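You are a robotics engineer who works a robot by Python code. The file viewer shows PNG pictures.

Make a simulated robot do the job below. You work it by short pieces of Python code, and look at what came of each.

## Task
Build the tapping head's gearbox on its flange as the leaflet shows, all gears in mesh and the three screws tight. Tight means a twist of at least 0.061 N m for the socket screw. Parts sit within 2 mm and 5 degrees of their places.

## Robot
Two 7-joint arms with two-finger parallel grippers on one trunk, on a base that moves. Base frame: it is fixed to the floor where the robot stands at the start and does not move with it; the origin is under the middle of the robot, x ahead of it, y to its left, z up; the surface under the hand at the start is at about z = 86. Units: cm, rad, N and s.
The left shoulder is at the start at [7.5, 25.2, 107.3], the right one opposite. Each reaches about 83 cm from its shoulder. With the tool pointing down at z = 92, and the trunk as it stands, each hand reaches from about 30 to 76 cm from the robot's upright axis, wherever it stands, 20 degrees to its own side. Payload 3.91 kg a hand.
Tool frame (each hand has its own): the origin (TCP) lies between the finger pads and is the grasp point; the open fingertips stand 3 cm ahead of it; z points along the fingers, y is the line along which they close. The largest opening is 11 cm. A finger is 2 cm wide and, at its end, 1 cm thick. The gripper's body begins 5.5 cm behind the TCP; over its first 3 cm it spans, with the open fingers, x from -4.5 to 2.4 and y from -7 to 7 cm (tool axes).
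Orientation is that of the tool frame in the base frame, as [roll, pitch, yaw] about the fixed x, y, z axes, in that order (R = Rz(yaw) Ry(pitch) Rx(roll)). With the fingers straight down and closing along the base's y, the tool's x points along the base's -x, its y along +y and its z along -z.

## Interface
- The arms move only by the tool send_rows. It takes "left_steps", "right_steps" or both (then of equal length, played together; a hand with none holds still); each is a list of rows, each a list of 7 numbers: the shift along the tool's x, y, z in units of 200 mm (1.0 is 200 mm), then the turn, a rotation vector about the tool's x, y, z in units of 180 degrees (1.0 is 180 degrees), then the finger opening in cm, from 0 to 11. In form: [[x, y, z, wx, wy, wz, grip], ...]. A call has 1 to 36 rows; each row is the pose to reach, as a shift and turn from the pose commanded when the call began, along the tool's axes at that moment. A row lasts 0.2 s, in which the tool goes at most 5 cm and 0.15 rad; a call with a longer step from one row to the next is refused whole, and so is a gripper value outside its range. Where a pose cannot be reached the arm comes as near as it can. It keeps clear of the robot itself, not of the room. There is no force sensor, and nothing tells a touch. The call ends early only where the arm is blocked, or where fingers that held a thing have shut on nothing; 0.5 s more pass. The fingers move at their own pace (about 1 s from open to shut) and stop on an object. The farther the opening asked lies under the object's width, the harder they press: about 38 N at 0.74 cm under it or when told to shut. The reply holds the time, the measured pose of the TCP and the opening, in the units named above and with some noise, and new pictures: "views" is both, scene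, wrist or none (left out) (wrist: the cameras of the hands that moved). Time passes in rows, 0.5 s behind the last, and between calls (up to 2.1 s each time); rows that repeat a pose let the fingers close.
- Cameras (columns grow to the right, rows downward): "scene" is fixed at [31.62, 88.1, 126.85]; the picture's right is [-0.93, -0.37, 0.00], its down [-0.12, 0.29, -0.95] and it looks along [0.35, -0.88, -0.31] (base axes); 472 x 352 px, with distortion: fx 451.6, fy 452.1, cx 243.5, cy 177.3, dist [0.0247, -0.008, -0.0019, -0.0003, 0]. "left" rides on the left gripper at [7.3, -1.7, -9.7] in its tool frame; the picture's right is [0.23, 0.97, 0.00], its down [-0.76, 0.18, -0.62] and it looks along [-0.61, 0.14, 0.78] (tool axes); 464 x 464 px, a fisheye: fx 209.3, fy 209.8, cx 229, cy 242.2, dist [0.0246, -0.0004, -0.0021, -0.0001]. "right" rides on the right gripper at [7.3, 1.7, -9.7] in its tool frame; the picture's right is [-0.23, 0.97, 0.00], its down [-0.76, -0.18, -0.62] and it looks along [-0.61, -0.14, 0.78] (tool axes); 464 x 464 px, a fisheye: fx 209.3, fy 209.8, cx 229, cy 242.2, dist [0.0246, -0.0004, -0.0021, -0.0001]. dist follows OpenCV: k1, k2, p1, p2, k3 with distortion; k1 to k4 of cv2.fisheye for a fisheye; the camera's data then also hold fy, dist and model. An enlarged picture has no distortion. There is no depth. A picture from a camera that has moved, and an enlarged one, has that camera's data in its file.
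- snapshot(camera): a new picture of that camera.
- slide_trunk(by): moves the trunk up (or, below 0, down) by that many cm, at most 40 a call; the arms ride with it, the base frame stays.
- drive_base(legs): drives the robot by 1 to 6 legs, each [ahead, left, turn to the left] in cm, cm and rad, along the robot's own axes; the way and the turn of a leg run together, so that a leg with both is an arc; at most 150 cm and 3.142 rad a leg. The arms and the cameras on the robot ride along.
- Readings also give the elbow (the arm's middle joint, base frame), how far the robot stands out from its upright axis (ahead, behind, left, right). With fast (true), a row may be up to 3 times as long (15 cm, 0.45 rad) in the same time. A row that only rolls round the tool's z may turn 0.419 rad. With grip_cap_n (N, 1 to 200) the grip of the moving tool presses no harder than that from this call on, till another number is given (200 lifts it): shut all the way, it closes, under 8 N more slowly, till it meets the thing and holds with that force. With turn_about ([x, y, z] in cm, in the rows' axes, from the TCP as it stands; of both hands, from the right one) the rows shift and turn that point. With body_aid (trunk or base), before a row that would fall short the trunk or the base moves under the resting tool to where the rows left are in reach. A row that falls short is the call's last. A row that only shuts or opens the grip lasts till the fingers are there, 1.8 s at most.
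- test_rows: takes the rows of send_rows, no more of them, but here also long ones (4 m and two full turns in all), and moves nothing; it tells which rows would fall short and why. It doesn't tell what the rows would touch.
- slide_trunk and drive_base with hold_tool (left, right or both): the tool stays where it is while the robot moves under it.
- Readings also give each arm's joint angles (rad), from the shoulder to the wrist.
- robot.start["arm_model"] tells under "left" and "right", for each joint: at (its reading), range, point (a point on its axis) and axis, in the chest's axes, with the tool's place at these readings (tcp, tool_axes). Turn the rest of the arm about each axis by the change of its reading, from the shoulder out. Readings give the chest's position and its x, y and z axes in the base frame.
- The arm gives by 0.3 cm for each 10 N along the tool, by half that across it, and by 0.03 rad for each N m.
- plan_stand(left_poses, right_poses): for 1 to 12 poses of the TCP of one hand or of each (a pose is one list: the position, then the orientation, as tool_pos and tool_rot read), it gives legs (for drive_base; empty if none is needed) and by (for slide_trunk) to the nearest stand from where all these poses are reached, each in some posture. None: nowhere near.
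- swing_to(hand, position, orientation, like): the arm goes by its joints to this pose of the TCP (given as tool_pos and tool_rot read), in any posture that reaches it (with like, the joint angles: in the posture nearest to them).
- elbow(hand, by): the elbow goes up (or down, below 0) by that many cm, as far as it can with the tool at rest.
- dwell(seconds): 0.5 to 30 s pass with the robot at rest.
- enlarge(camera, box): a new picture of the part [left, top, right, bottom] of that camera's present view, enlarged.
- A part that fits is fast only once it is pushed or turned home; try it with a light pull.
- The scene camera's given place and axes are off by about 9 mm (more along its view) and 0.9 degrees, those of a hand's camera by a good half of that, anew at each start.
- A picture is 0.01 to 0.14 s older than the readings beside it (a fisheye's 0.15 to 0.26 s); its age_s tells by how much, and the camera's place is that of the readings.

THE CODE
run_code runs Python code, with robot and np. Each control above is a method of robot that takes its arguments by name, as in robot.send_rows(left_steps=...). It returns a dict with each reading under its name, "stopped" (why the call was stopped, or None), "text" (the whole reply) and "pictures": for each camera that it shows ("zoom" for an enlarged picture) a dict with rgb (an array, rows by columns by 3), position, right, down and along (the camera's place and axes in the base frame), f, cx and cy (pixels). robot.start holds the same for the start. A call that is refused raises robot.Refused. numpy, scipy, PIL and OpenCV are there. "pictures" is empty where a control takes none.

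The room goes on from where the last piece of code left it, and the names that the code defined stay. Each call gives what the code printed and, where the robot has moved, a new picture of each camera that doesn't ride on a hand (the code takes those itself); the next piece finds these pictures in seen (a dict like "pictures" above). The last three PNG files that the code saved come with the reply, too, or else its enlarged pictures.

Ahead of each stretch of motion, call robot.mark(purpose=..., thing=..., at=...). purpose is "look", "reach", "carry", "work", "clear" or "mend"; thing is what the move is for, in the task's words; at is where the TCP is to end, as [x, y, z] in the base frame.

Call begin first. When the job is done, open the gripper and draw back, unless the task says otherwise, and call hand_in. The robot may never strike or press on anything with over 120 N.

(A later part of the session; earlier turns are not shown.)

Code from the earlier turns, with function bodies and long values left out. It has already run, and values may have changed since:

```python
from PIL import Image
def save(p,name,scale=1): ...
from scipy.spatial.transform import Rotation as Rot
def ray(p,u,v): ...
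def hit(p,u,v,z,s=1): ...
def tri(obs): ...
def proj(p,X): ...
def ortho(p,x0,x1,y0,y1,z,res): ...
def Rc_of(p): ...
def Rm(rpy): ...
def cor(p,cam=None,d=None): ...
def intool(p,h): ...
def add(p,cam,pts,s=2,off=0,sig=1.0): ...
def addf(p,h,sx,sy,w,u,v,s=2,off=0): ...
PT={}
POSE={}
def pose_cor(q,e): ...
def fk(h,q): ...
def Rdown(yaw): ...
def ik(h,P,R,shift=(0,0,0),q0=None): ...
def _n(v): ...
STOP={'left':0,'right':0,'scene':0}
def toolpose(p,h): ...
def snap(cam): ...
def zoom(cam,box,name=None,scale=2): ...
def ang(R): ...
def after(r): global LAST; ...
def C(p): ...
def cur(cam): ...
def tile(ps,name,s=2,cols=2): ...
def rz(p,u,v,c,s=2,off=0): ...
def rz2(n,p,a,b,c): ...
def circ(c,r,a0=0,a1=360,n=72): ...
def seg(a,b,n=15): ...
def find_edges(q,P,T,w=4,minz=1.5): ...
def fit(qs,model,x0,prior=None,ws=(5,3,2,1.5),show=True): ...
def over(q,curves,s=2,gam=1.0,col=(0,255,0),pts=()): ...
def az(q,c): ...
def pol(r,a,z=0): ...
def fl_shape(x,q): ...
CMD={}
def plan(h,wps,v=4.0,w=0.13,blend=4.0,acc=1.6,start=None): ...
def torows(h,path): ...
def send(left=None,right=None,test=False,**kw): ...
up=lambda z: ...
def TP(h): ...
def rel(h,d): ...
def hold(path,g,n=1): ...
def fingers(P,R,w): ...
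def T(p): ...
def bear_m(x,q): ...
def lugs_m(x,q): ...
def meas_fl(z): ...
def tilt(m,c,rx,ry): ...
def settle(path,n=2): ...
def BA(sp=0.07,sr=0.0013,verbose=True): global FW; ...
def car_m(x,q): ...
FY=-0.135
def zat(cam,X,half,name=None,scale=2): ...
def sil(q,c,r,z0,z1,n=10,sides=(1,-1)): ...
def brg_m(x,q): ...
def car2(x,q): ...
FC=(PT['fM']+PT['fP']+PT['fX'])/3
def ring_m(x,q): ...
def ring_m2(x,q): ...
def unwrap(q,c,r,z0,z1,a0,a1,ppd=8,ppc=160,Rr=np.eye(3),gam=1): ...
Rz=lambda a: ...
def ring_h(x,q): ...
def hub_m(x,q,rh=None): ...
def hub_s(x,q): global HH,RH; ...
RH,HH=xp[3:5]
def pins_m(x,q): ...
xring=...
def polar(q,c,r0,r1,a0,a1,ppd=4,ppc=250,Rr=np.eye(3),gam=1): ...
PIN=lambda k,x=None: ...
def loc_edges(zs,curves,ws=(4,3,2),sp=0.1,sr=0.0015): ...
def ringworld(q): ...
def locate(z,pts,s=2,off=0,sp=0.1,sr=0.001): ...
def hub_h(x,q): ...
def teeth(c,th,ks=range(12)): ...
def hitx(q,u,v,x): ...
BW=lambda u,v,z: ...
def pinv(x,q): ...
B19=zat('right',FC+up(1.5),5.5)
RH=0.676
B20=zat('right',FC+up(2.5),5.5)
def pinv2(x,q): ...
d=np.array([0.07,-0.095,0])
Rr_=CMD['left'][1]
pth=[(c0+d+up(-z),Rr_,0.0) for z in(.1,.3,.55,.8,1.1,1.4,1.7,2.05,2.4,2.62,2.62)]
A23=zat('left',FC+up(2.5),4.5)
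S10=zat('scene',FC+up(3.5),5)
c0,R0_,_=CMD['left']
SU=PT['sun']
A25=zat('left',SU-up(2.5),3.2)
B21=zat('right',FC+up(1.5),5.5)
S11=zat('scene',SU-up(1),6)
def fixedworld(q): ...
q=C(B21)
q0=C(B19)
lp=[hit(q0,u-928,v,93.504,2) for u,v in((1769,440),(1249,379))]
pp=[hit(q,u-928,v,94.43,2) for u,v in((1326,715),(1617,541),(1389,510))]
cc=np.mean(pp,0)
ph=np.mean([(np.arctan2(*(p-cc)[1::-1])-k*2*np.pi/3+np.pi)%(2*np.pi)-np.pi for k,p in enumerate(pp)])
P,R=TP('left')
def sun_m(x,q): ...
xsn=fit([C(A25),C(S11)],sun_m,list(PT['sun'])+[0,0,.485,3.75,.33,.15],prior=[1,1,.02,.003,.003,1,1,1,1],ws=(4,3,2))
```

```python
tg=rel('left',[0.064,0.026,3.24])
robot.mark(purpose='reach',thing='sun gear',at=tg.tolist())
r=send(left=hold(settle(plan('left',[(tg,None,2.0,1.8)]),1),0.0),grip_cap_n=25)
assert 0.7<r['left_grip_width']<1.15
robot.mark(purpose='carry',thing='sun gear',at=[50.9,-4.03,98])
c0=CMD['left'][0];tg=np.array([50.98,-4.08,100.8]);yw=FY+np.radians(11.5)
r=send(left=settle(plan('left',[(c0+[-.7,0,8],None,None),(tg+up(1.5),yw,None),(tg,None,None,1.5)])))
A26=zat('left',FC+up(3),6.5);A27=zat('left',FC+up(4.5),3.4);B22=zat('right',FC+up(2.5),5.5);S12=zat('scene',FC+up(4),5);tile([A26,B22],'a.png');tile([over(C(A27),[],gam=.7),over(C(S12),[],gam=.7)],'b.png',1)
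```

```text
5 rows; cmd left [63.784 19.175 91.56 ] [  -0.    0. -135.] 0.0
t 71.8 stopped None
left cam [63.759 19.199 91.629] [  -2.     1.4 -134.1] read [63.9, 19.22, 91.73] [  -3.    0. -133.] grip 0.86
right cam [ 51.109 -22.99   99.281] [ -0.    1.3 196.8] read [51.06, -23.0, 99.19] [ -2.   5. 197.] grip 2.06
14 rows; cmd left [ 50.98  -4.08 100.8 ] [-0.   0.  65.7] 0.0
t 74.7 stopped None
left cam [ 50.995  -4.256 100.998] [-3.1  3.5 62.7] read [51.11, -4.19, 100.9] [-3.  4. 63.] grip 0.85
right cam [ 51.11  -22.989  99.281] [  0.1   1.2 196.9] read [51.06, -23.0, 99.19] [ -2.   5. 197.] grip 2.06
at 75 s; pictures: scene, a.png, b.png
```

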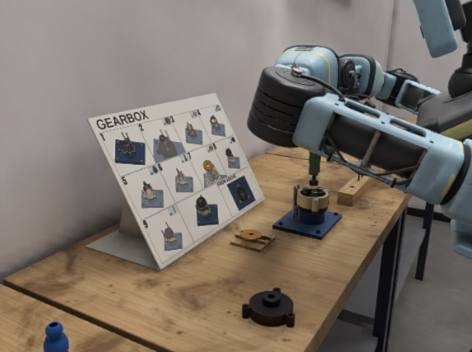

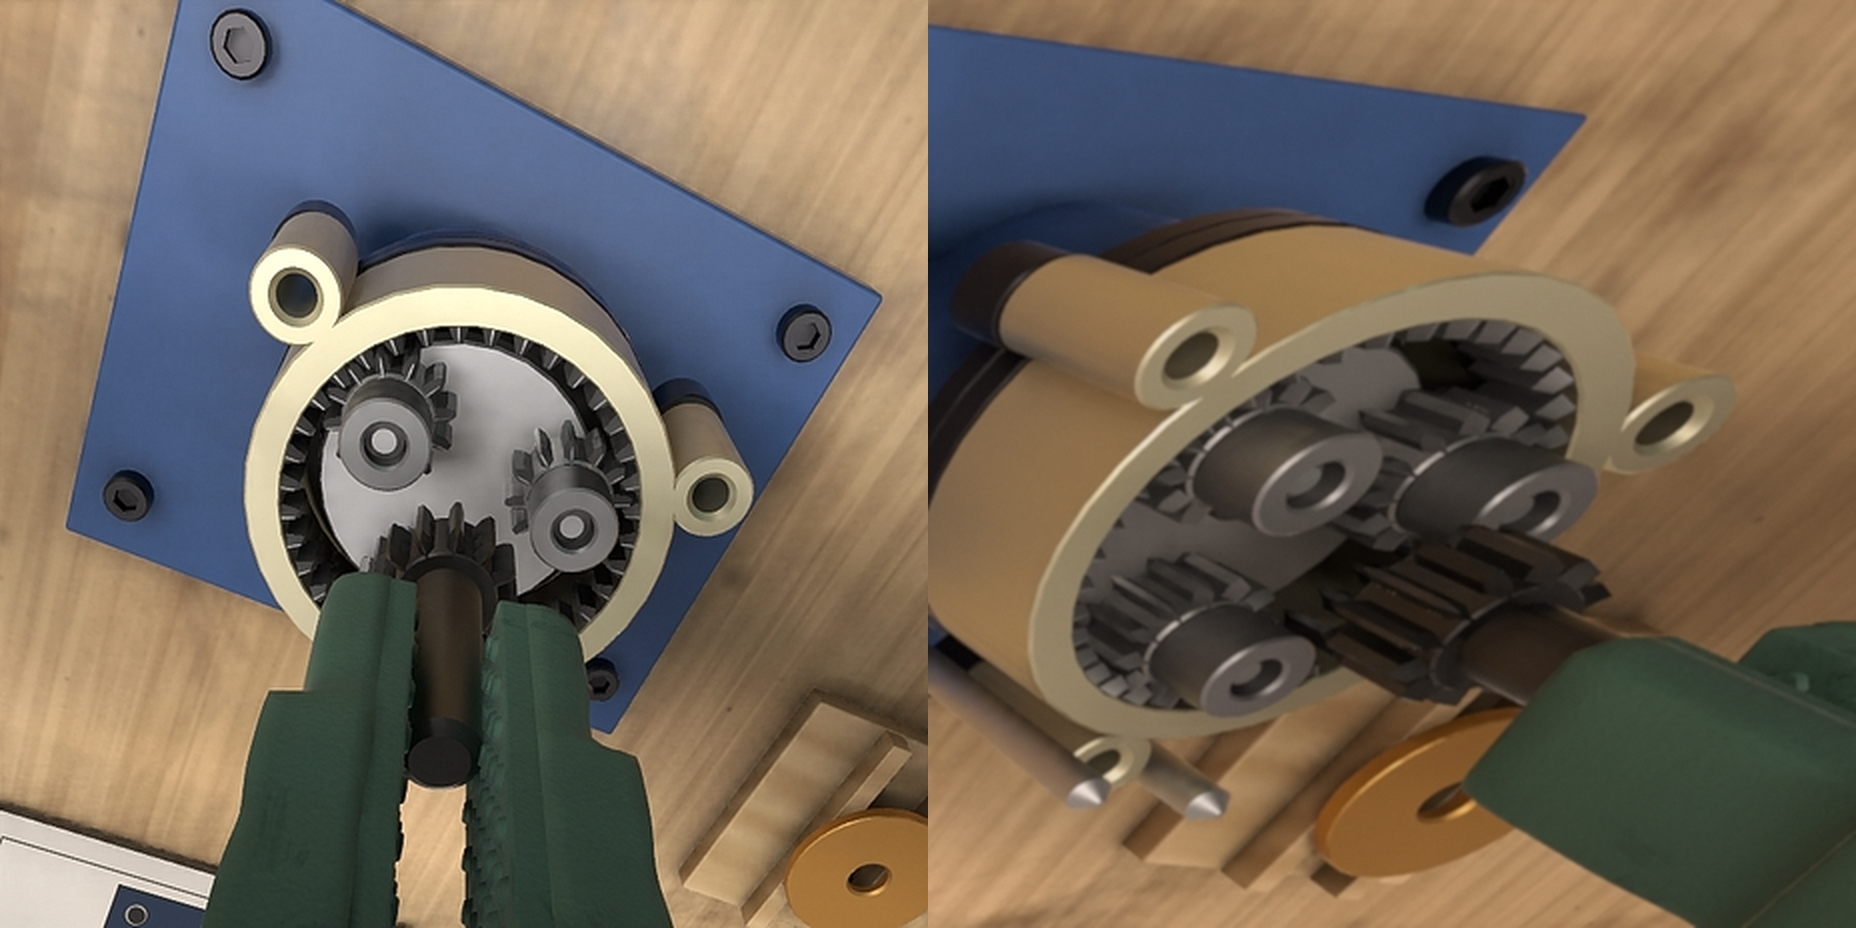

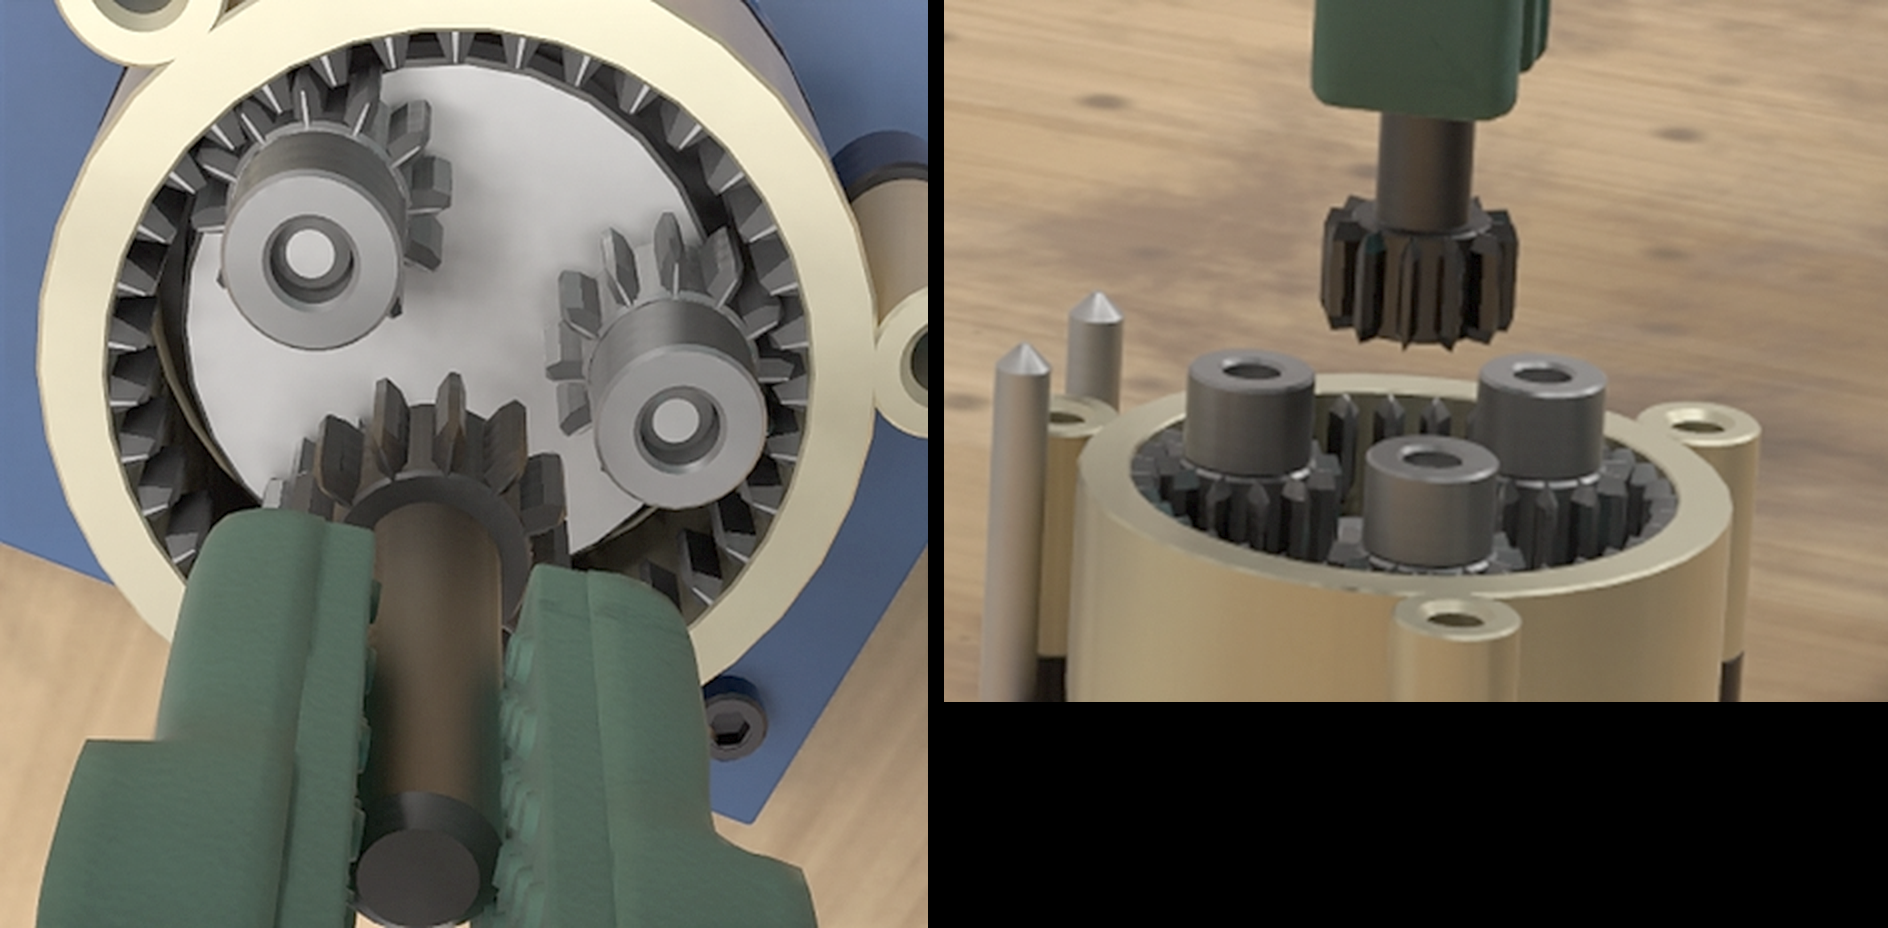

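```python
xring[3]=-0.155;xring[:2]+=[.04,0]
def setring():
    for k,n in enumerate(('RX','RP','RM')): PT[n]=xring[:3]+pol(4.009,xring[3]+k*2*np.pi/3)
setring()
locate(A26,dict(RM=(295,296),RP=(714,496),bMM=(238,44),bPM=(124,498),bMP=(805,336),bPP=(599,684)))
for it in range(2):
    xring=fit([C(A26),C(S12)],ring_m,xring,prior=[1,1,.005,1,.001,.001,1e-5,1e-5,1e-5],ws=(3,2));setring();loc_edges([A26],ringworld,ws=(3,2))
P,R=TP('left');YW=ang(R)[2];print(P,ang(R)*1000)
def hubs_m(x,q):
    m=[]
    for k in range(3):
        c=np.array([x[2*k],x[2*k+1],x[6]]);a=az(q,c)
        if q['cam']=='left' and k==0: continue
        m+=[circ(c-up(.02),RH,a-80,a+80,24),circ(c,.365,n=24)]+sil(q,c,RH,-.8,-.1,6)
    return m
q=C(A27);h1=hit(q,680,430,94.43,2);h2=hit(q,311,261,94.43,2);h0=(h1+h2)/2+Rz(-np.pi/2)@(h1-h2)*np.sqrt(3)/2
xhb=fit([C(A27),C(S12)],hubs_m,list(h0[:2])+list(h1[:2])+list(h2[:2])+[94.43],prior=[.03,.03,1,1,1,1,.02],ws=(3,2));HC=np.append(xhb[:6].reshape(3,2).mean(0),xhb[6]);print('hub centre',HC)
def sun_h(x,q):
    c=x[:3];a=az(q,c);m=[circ(c-up(3.772),.502,a+110,a+250,20)]
    if q['cam']=='scene': m+=sil(q,c,.495,-3.5,-2.7,15)
    else: m+=[circ(c,.351,n=30),circ(c-up(.153),.502,a+130,a+230,20),circ(c-up(3.772),x[5],a+115,a+245,20)]
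    return tilt(m,c,x[3],x[4])
c=hit(q,417,878,P[2]-.82,2)
xs=fit([C(A27),C(S12)],sun_h,list(c)+[0,0,.72],prior=[1,1,.1,.02,.02,.05],ws=(5,3,2));bot=xs[:3]+Rot.from_rotvec([xs[3],xs[4],0]).apply([0,0,-4.97]);gt=xs[:3]+Rot.from_rotvec([xs[3],xs[4],0]).apply([0,0,-3.772])
print('in tool',R.T@(xs[:3]-P),'top-HC',xs[:3]-HC,'bottom-HC',bot-HC)
tile([over(qq,sun_h(xs,qq)+hubs_m(xhb,qq),gam=.7) for qq in(C(A27),C(S12))],'a.png',1)
Image.fromarray(np.vstack([polar(q,cc_,.6,1.25,40,320,ppd=6,gam=.6) for cc_ in(gt,np.append(xhb[2:4],94.43-HH),np.append(xhb[4:6],94.43-HH))])).save('b.png')
print([np.degrees(np.arctan2(xhb[2*k+1]-HC[1],xhb[2*k]-HC[0])) for k in range(3)])
```

```text
locate [ 0.028  0.081 -0.031] [0.856 0.463 0.082] res [-0.7  0.4 -1.5  0.3  0.6 -0.6  1.  -0.1  1.1 -0.2  0.3 -0. ]
fit [50.949 -4.006 93.487 -0.16   0.     0.001  3.417  2.896  0.633] n 222 med px 0.30
fit [ 0.033  0.11  -0.076 -0.     0.001 -0.001] n 186 med px 0.21
fit [50.94  -4.006 93.482 -0.159 -0.     0.001  3.417  2.896  0.633] n 221 med px 0.24
fit [ 0.017  0.105 -0.09   0.     0.    -0.001] n 185 med px 0.21
[ 51.012  -4.155 100.907] [-3.077  3.597 62.155]
fit [52.696 -4.316 50.292 -2.369 49.813 -5.437 94.396] n 296 med px 0.21
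hub centre [50.934 -4.041 94.396]
fit [ 51.049  -4.147 100.089  -0.005   0.011   0.702] n 75 med px 0.13
in tool [-0.041  0.008  0.818] top-HC [ 0.116 -0.107  5.693] bottom-HC [ 0.059 -0.133  0.724]
[np.float64(-8.875245261776701), np.float64(111.00614800448272), np.float64(-128.74666237028046)]
at 75 s; pictures: a.png, b.png
```

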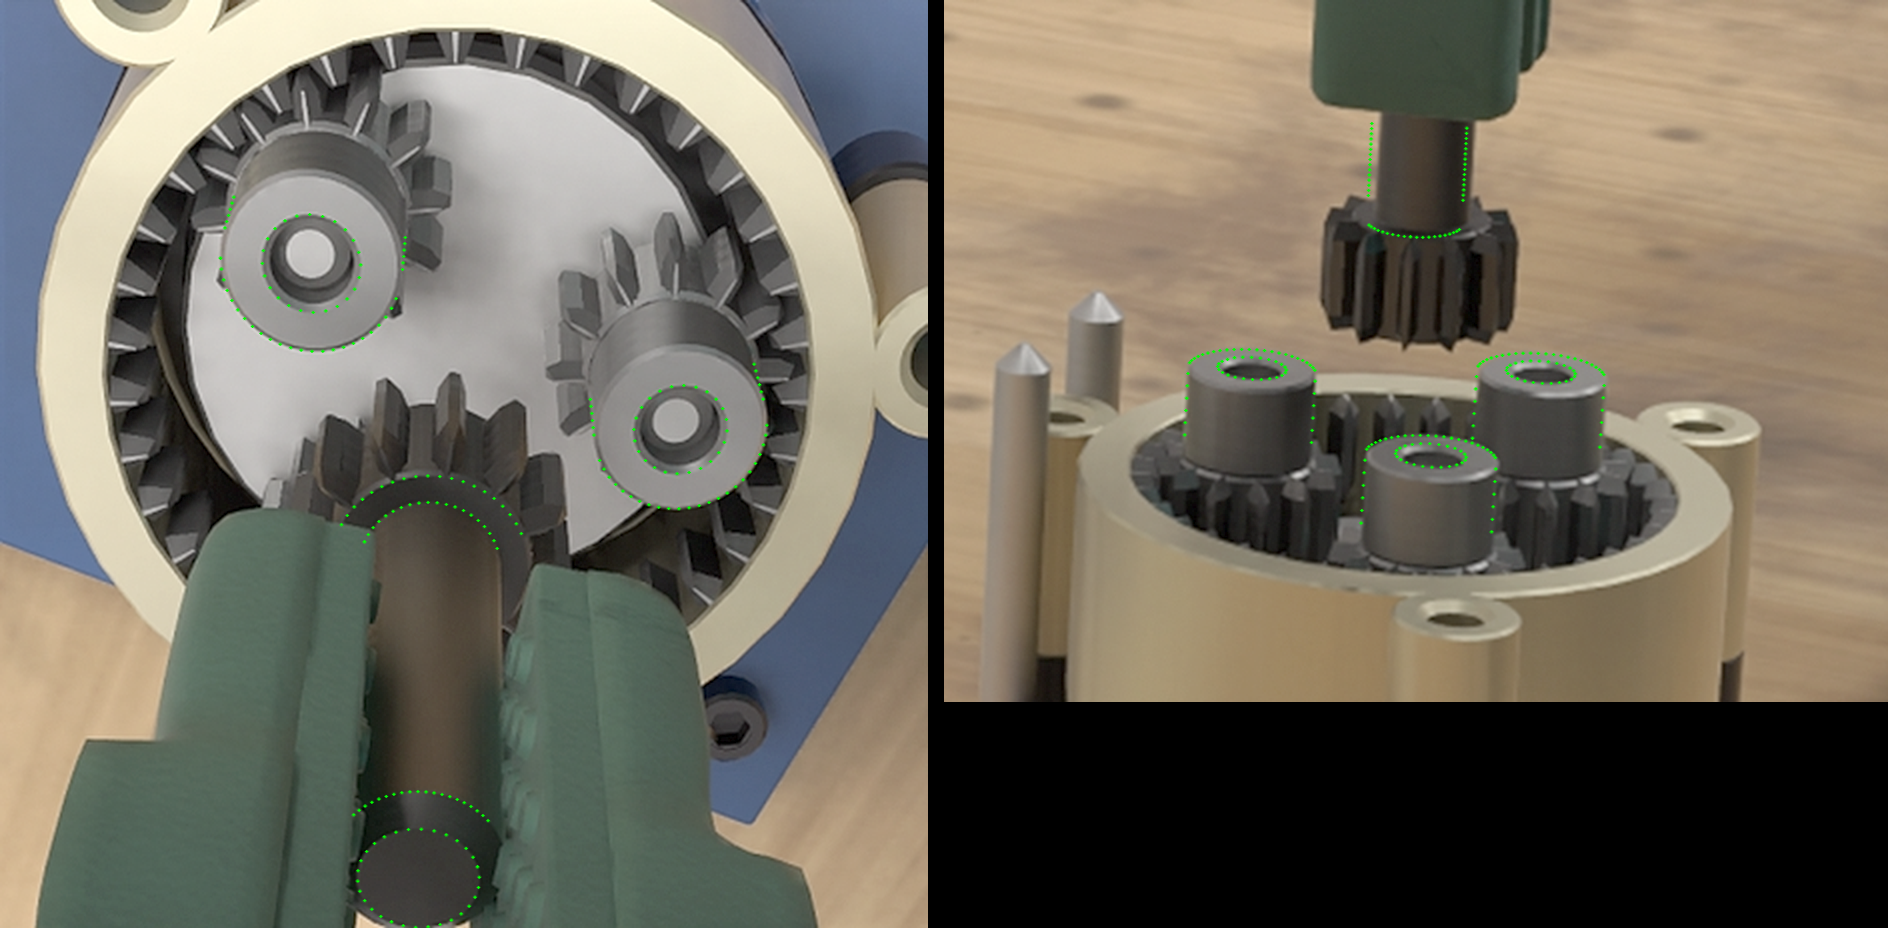

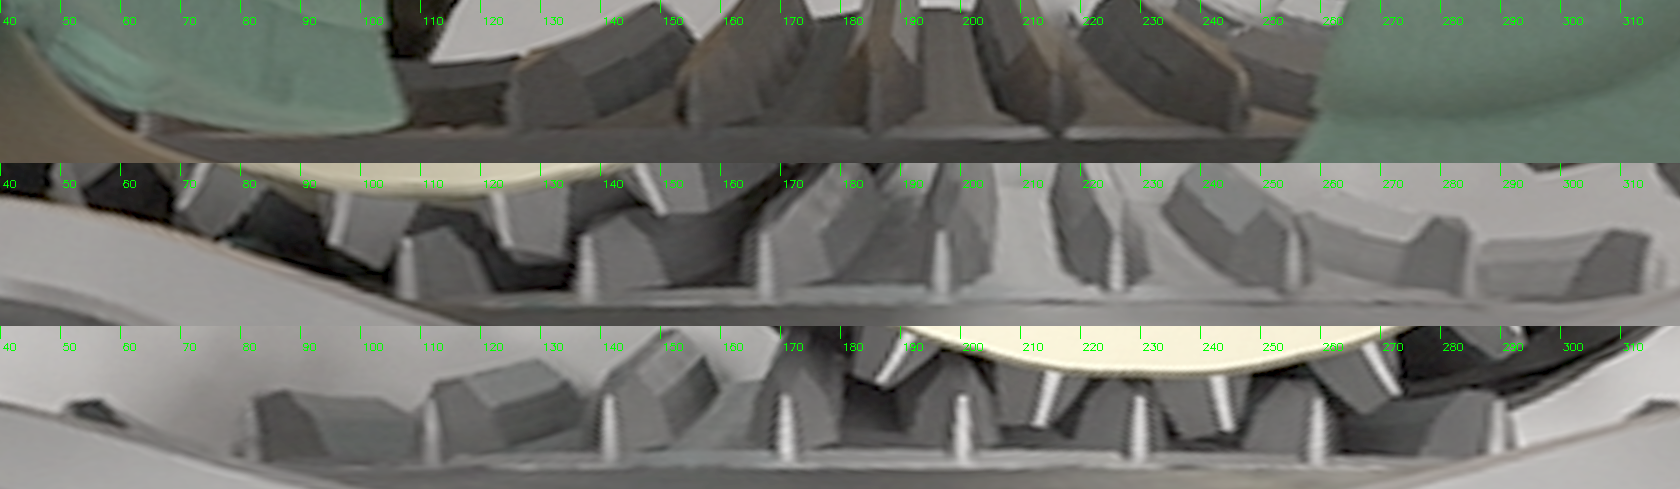

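```python
c0=CMD['left'][0].copy();d=np.array([0.0,0.145,0]);Rr_=Rz(0.03)@CMD['left'][1]
pth=[(c0+d+up(-z),Rr_,0.0) for z in(.15,.4,.7,1.0,1.3,1.6,1.85,2.1,2.4,2.7,2.98,2.98)]
r=send(left=pth)
A27=zat('left',FC+up(3),4.0);S12=zat('scene',FC+up(4),5);tile([over(C(A27),[],gam=.7),over(C(S12),[],gam=.7)],'a.png',1)
```

```text
12 rows; cmd left [50.98  -3.935 97.82 ] [-0.   0.  95.7] 0.0
t 77.2 stopped None
left cam [50.834 -3.836 97.912] [-2.9  3.  91.9] read [50.96, -3.89, 97.97] [-3.  3. 91.] grip 0.85
right cam [ 51.101 -22.98   99.292] [ -0.    1.1 196.9] read [51.05, -22.99, 99.2] [ -2.   5. 197.] grip 2.06
at 77 s; pictures: scene, a.png
```

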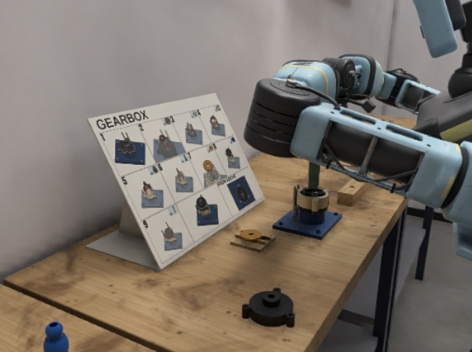

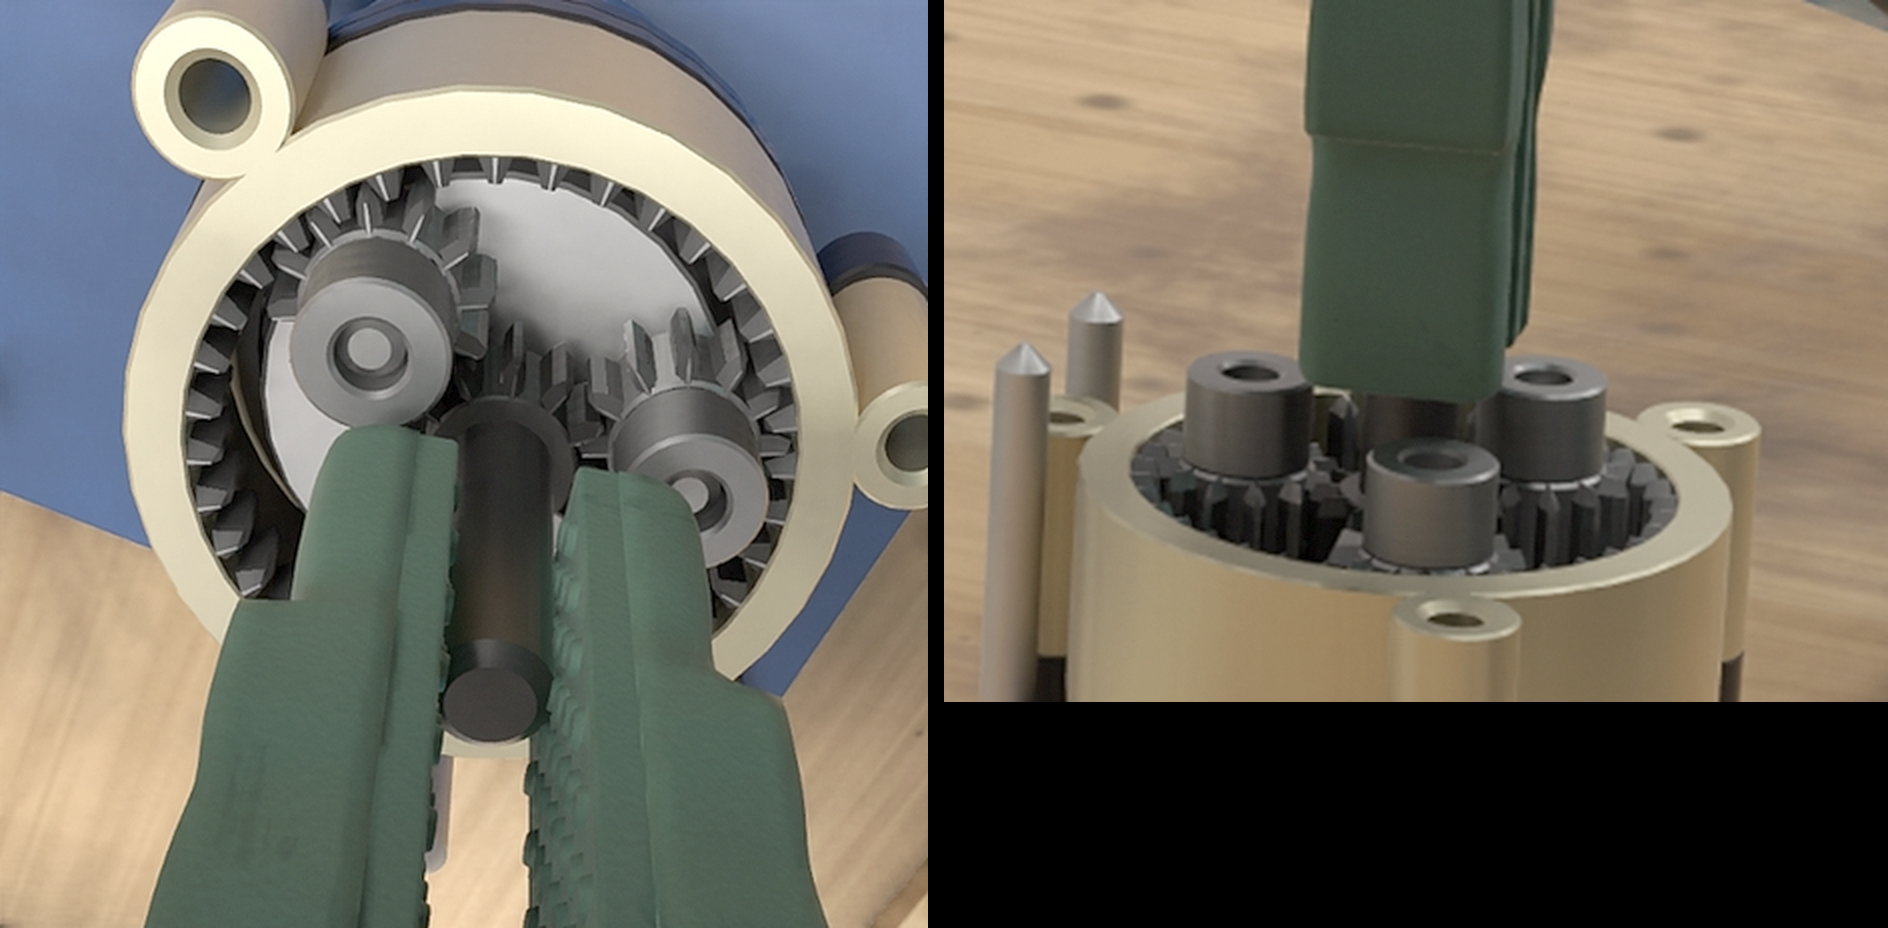

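```python
c0,R0_,_=CMD['left'];WA=PT['wash']
robot.mark(purpose='clear',thing='sun gear',at=(c0+up(5)).tolist())
r=send(left=[(c0,R0_,2.2)])
robot.mark(purpose='reach',thing='washer',at=[WA[0],WA[1],90.3])
r=send(left=settle(plan('left',[(c0+up(2.8),None,2.2,2),(c0+up(5),None,2.6),([WA[0],WA[1],99],FY,5.7),([WA[0]+.03,WA[1],92.2],None,None,2.5)])))
A28=zat('left',WA,4.2);B23=zat('right',FC+up(3),5.5);S13=zat('scene',WA+up(1),6);tile([over(C(A28),[]),over(C(B23),[],gam=.8)],'a.png',1);save(S13,'b.png',2)
```

```text
1 rows; cmd left [50.98  -3.935 97.82 ] [-0.   0.  95.7] 2.2
t 77.8 stopped None
left cam [50.879 -3.797 97.843] [-3.5  2.7 91.2] read [50.88, -4.05, 97.87] [-3.  3. 91.] grip 2.17
right cam [ 51.109 -22.989  99.28 ] [  0.    1.3 196.8] read [51.06, -23.0, 99.19] [ -2.   5. 197.] grip 2.06
13 rows; cmd left [60.233 10.221 92.2  ] [  -0.    0. -135.] 5.7
t 80.5 stopped None
left cam [60.015 10.542 92.3  ] [  -2.    -4.1 -139.2] read [60.22, 10.41, 92.35] [  -2.   -4. -141.] grip 5.76
right cam [ 51.111 -22.99   99.292] [ -0.    1.1 196.8] read [51.06, -22.99, 99.2] [ -2.   5. 197.] grip 2.06
at 81 s; pictures: scene, a.png, b.png
```

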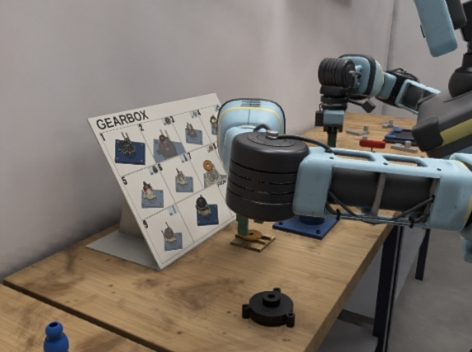

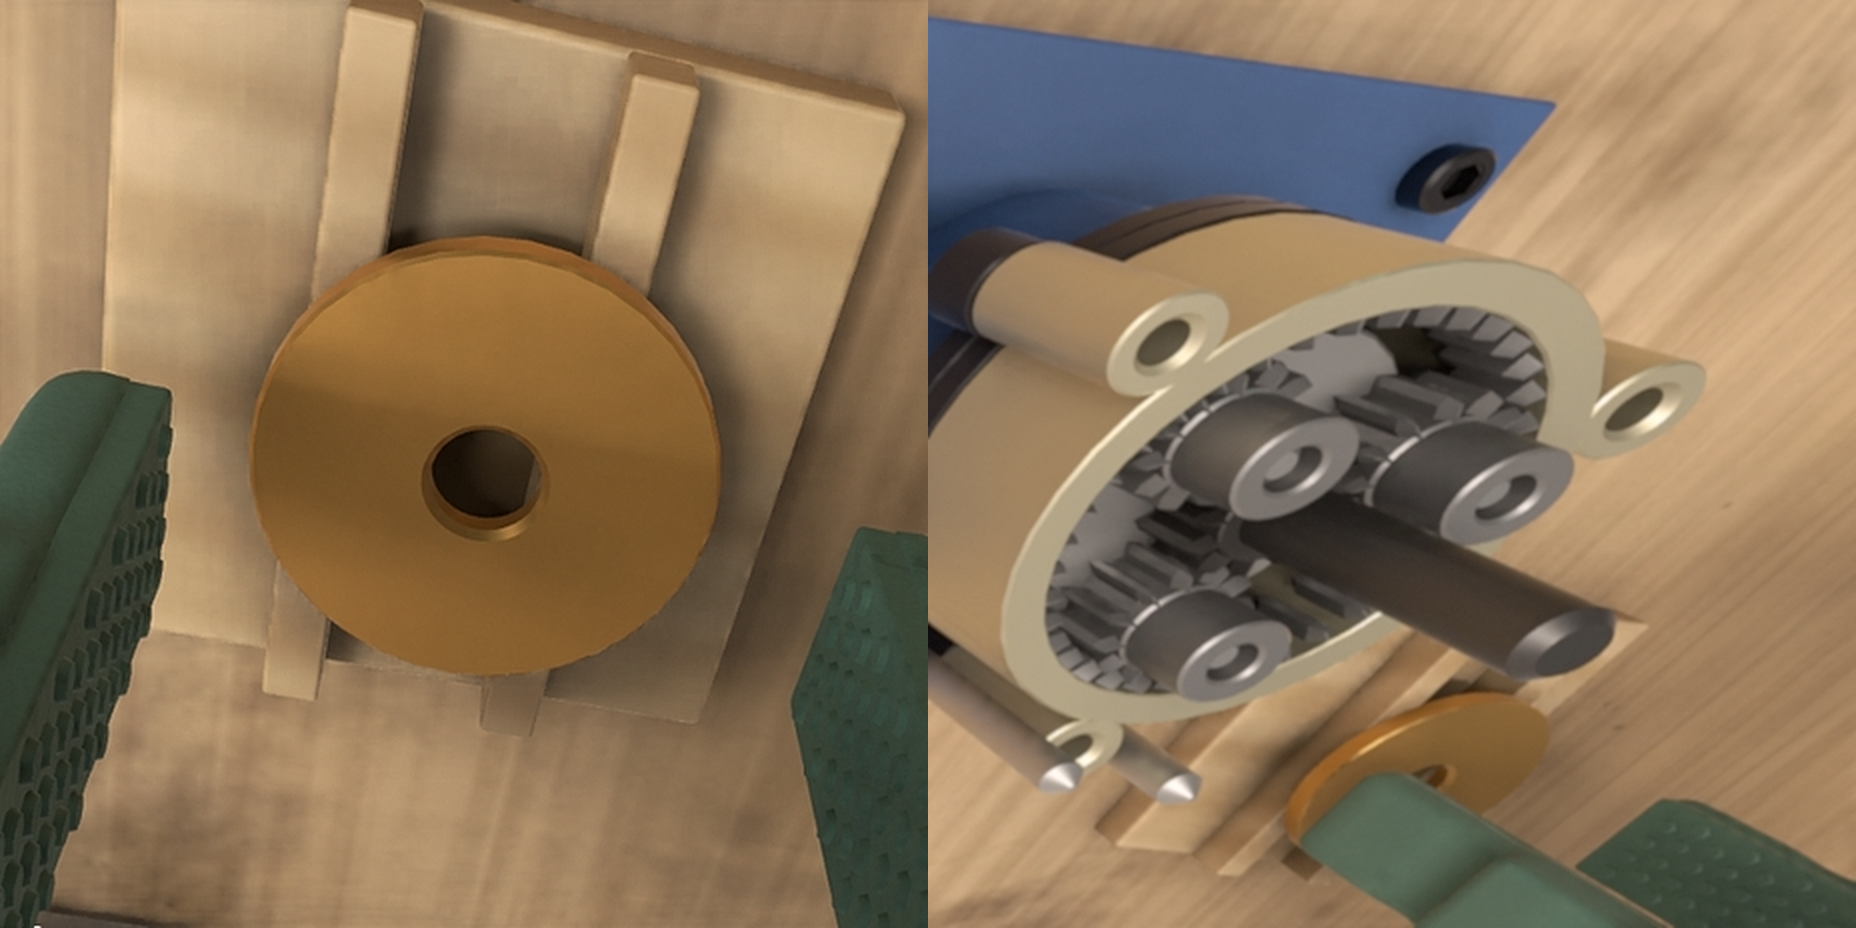

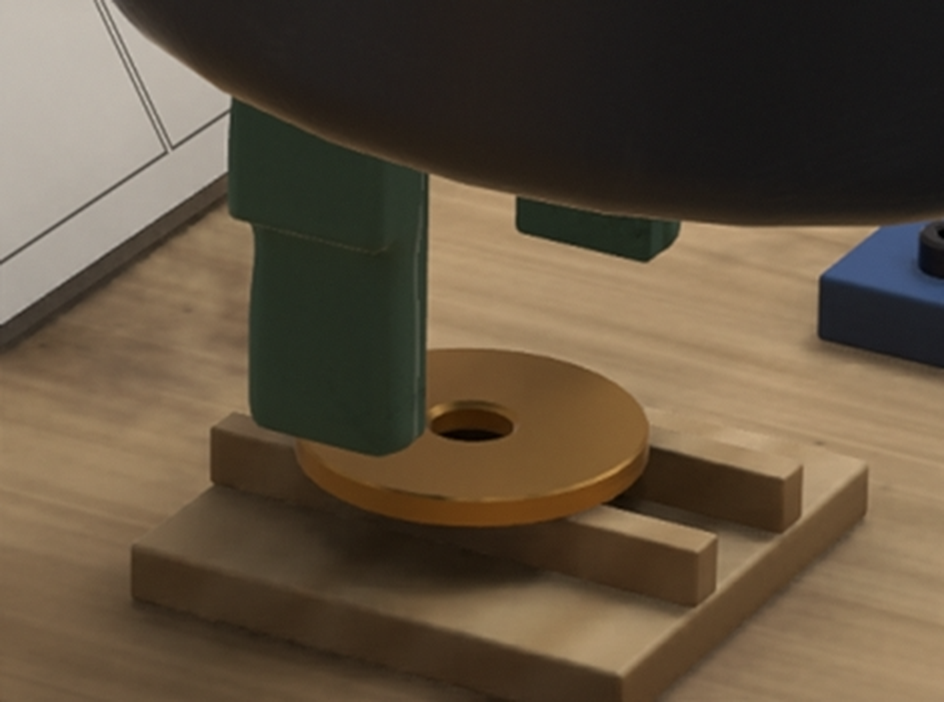

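```python
locate(B23,dict(RM=(1169,344),RP=(1640,410),bMP=(1464,178),gM=(1068,785),gP=(1187,795)),off=928,sr=.002)
print('sun top',rz(B23,1573,648,HC,off=928))
locate(A28,dict(wash=(486,484)));P,R=TP('left');print(P,ang(R))
def wash_m(x,q):
    c=x[:3];a=az(q,c);return tilt([circ(c,x[5],a-80,a+80,40),circ(c-up(x[6]),x[5],a+115,a+245,30),circ(c,x[7],n=30),circ(c-up(x[6]-.08),x[8],a-50,a+50,14)],c,x[3],x[4])
xw=fit([C(A28),C(S13)],wash_m,list(WA)+[0,0,2.22,.38,.61,.53],prior=[1,1,1,.002,.002,1,1,1,1],ws=(4,3,2));print('washer top in tool',R.T@(xw[:3]-P))
tile([over(C(A28),wash_m(xw,C(A28))),over(C(S13),wash_m(xw,C(S13))+fingers(P,R,5.76),gam=.7)],'a.png',1)
```

```text
locate [-0.058 -0.056 -0.155] [-2.572 -2.116  0.852] res [-0.8 -1.1 -0.4  0.4 -0.4  0.1  0.9 -0.   0.9  0.5]
sun top (np.float64(0.1150719068877444), np.float64(97.23419105213908))
locate [ 0.112 -0.106  0.06 ] [-0.142 -0.193 -0.075] res [-0.1  0.1]
[60.129 10.434 92.361] [-0.002 -0.004 -0.139]
fit [60.224 10.214 87.855  0.006  0.     2.248  0.387  0.618  0.538] n 217 med px 0.22
washer top in tool [-0.105 -0.198  4.507]
at 81 s; pictures: a.png
```

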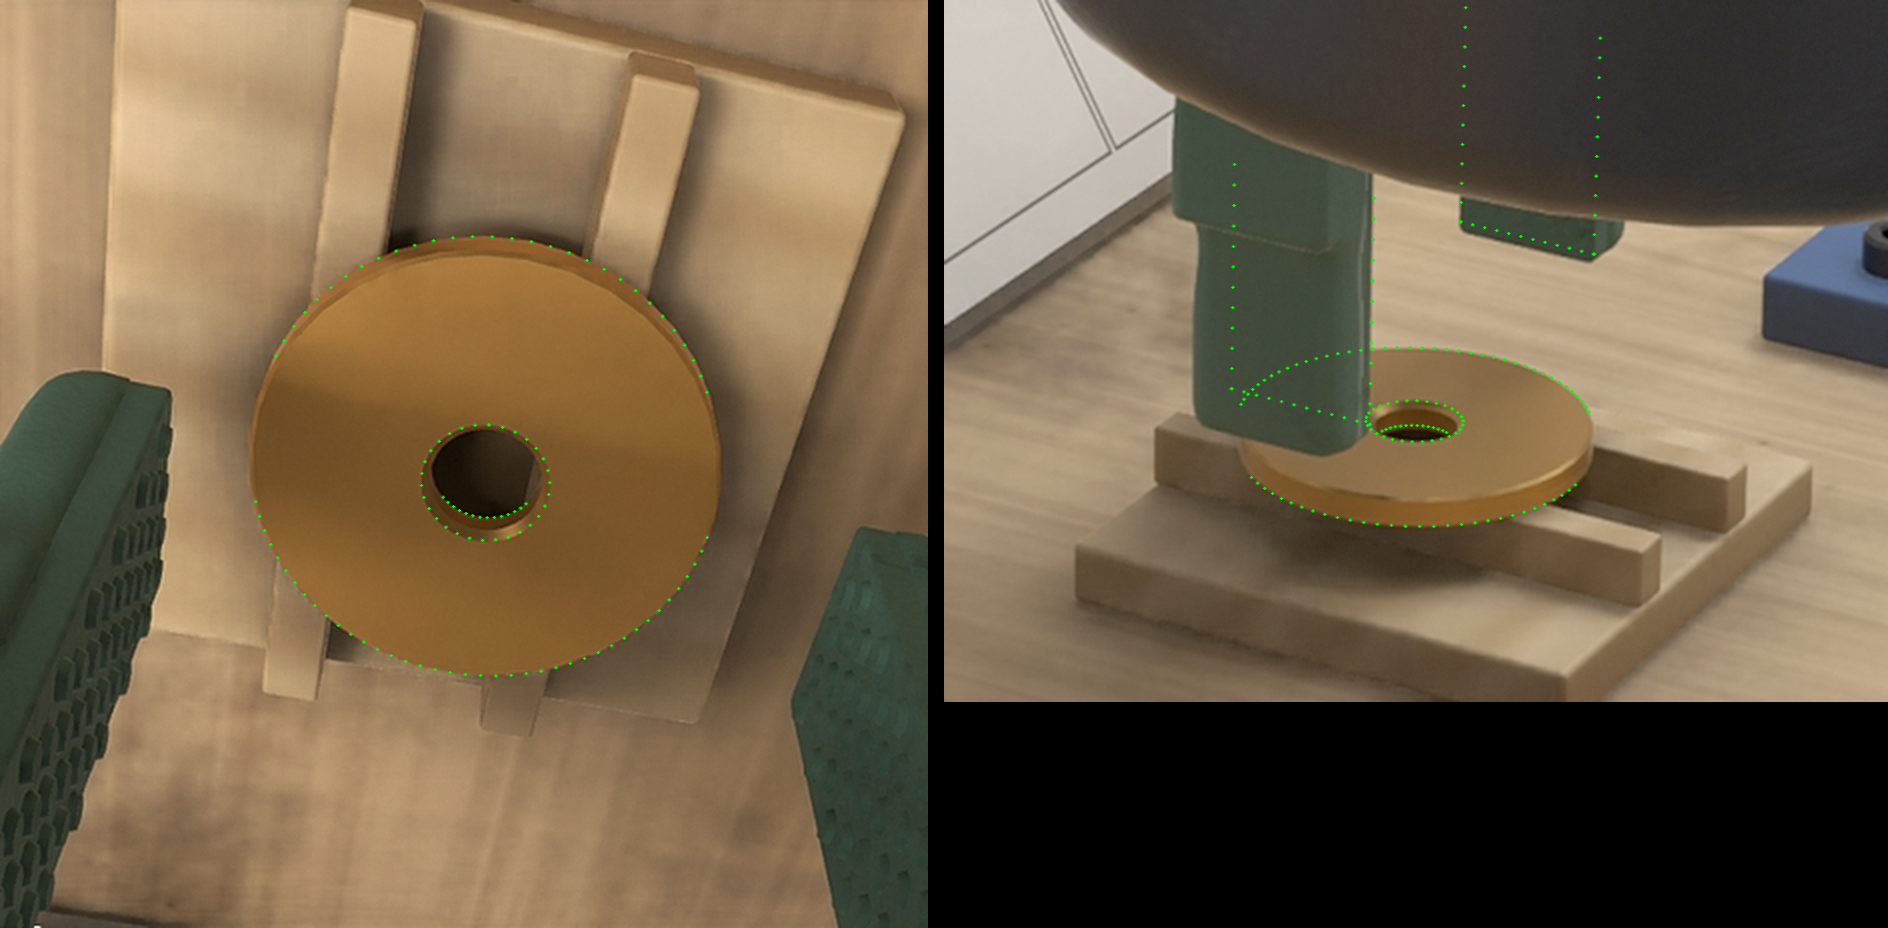

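```python
tg=rel('left',[-0.06,-0.17,1.97])
robot.mark(purpose='reach',thing='washer',at=tg.tolist())
r=send(left=hold(settle(plan('left',[(tg,None,5.4,1.5)]),1),0.0),grip_cap_n=25)
assert 4.1<r['left_grip_width']<4.6
robot.mark(purpose='carry',thing='washer',at=[50.9,-4.03,97.5])
c0=CMD['left'][0];tg=np.array([50.95,-4.0,100.55])
r=send(left=settle(plan('left',[(c0+up(7),None,None),(c0*.35+tg*.65+up(5.3),None,None),(tg+up(1.5),None,None),(tg,None,None,1.5)])))
A29=zat('left',FC+up(4.5),6.0);B24=zat('right',FC+up(5.5),6);S14=zat('scene',FC+up(5),5.5);tile([A29,B24],'a.png');tile([over(C(S14),[],gam=.7)],'b.png',1)
```

```text
5 rows; cmd left [60.269 10.044 90.23 ] [  -0.    0. -135.] 0.0
t 82.2 stopped None
left cam [60.19  10.161 90.328] [  -2.1   -2.6 -139.2] read [60.33, 10.16, 90.36] [  -2.   -4. -141.] grip 4.41
right cam [ 51.11  -22.989  99.281] [  0.    1.2 196.8] read [51.06, -23.0, 99.19] [ -2.   5. 197.] grip 2.06
12 rows; cmd left [ 50.95  -4.   100.55] [  -0.    0. -135.] 0.0
t 84.7 stopped None
left cam [ 50.758  -3.948 100.566] [  -1.4   -2.3 -140. ] read [50.87, -3.92, 100.62] [  -2.   -3. -141.] grip 4.41
right cam [ 51.109 -22.99   99.281] [ -0.1   1.3 196.9] read [51.06, -22.99, 99.19] [ -2.   5. 197.] grip 2.06
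at 85 s; pictures: scene, a.png, b.png
```

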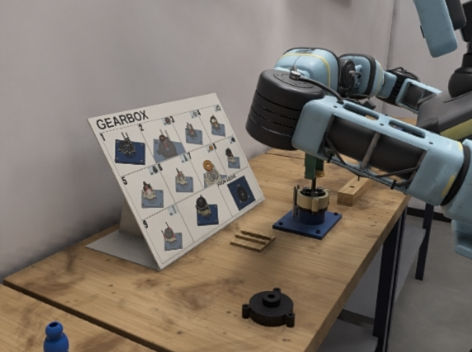

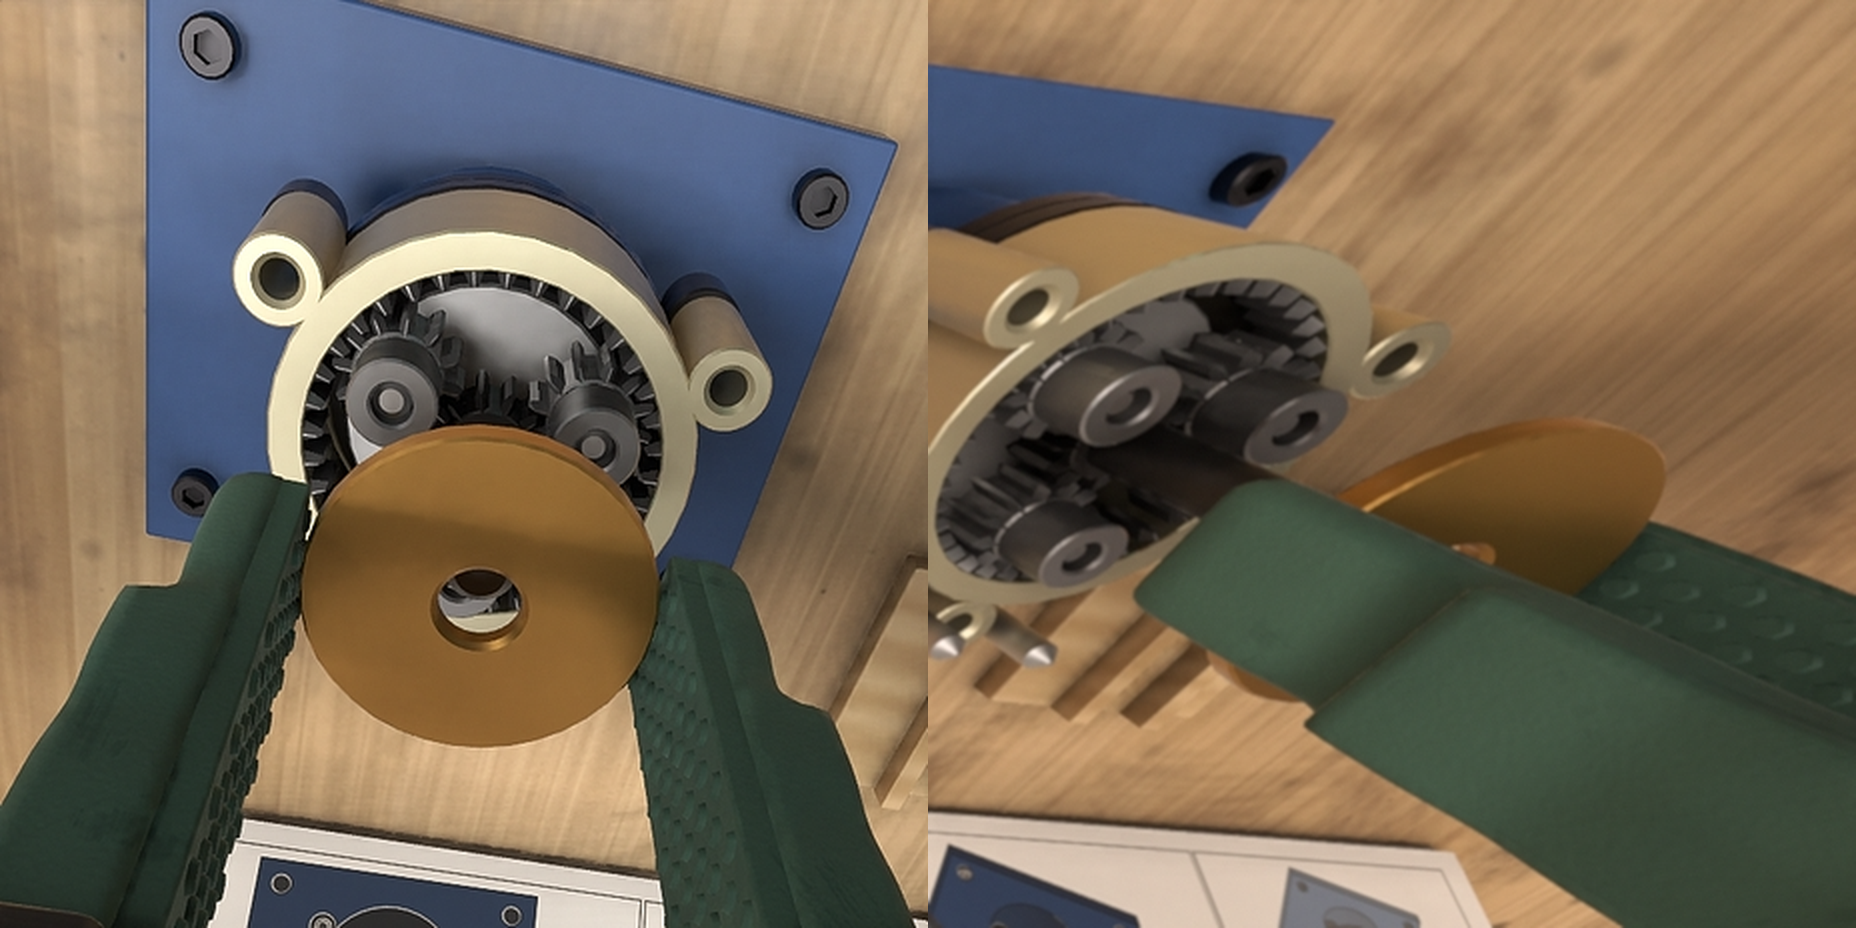

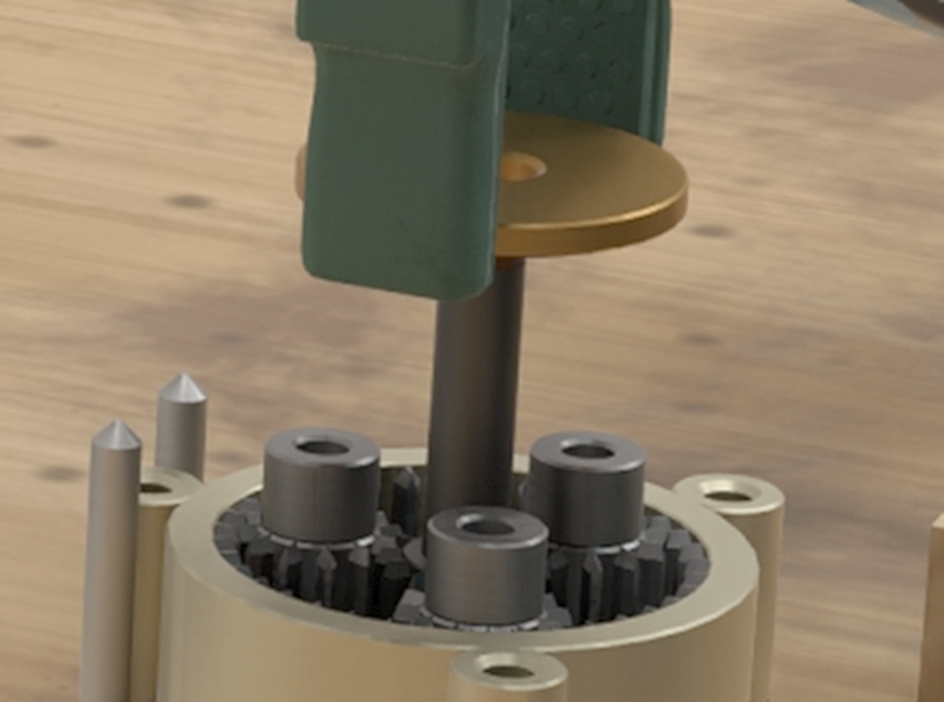

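```python
locate(A29,dict(RM=(276,279),RP=(730,390),bMM=(207,47),bPM=(191,496),bMP=(822,201)));loc_edges([A29],ringworld,ws=(3,2))
P,R=TP('left');print(P,ang(R)*1000);A30=zat('left',FC+up(7),2.2)
c=hit(C(A29),480,609,P[2]-2.47,2)
def wash_h(x,q):
    m=wash_m(list(x)+list(xw[5:]),q) if q['cam']!='scene' else tilt([circ(x[:3],2.248,190,260,20),circ(x[:3]-up(.387),2.248,110,185,20)]+sil(q,x[:3],2.255,-.33,-.05,5),x[:3],x[3],x[4])
    return m
def wash_m(x,q):
    x=np.array(x);c=x[:3];a=az(q,c);return tilt([circ(c,x[5],a-60,a+60,40),circ(c-up(x[6]),x[5],a+125,a+235,30),circ(c,x[7],n=30),circ(c-up(x[6]-.08),x[8],a-50,a+50,14)],c,x[3],x[4])
x1=fit([C(A29),C(A30),C(S14)],wash_h,list(c)+[0,0],prior=[1,1,1,.02,.02],ws=(4,3,2));print('in tool',R.T@(x1[:3]-P))
def suntop(x,q):
    c=x[:3];a=az(q,c)
    if q['cam']=='scene': m=sil(q,c,.5,-2.4,-.5,20)
    elif q['cam']=='left': m=[circ(c-up(.153),.502,a-35,a+35,14)]
    else: m=sil(q,c,.5,-2.4,-.3,20)+[circ(c,.351,n=24)]
    return tilt(m,c,x[3],x[4])
xst=fit([C(A30),C(S14),C(B23)],suntop,list(hit(C(B23),1573-928,648,97.17,2))+[0,0],prior=[1,1,.03,.03,.03],ws=(5,3,2));print('washer - sun top',x1[:3]-xst[:3])
tile([over(q,wash_h(x1,q)+suntop(xst,q),gam=.7) for q in(C(A30),C(S14))],'a.png',1)
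```

```text
locate [0.093 0.009 0.052] [ 0.113 -0.014  0.105] res [ 0.3  0.3 -0.6  0.1 -0.5 -0.5  0.7  0.2  0.4  0.1]
fit [ 0.112 -0.009  0.011  0.     0.     0.001] n 163 med px 0.25
[ 50.867  -3.949 100.575] [  -1.31    -1.972 -138.856]
fit [50.843 -3.951 98.16  -0.002  0.012] n 272 med px 0.24
in tool [ 0.028 -0.003  2.415]
fit [50.859 -3.948 97.225 -0.018 -0.002] n 120 med px 0.29
washer - sun top [-0.016 -0.003  0.935]
at 85 s; pictures: a.png
```

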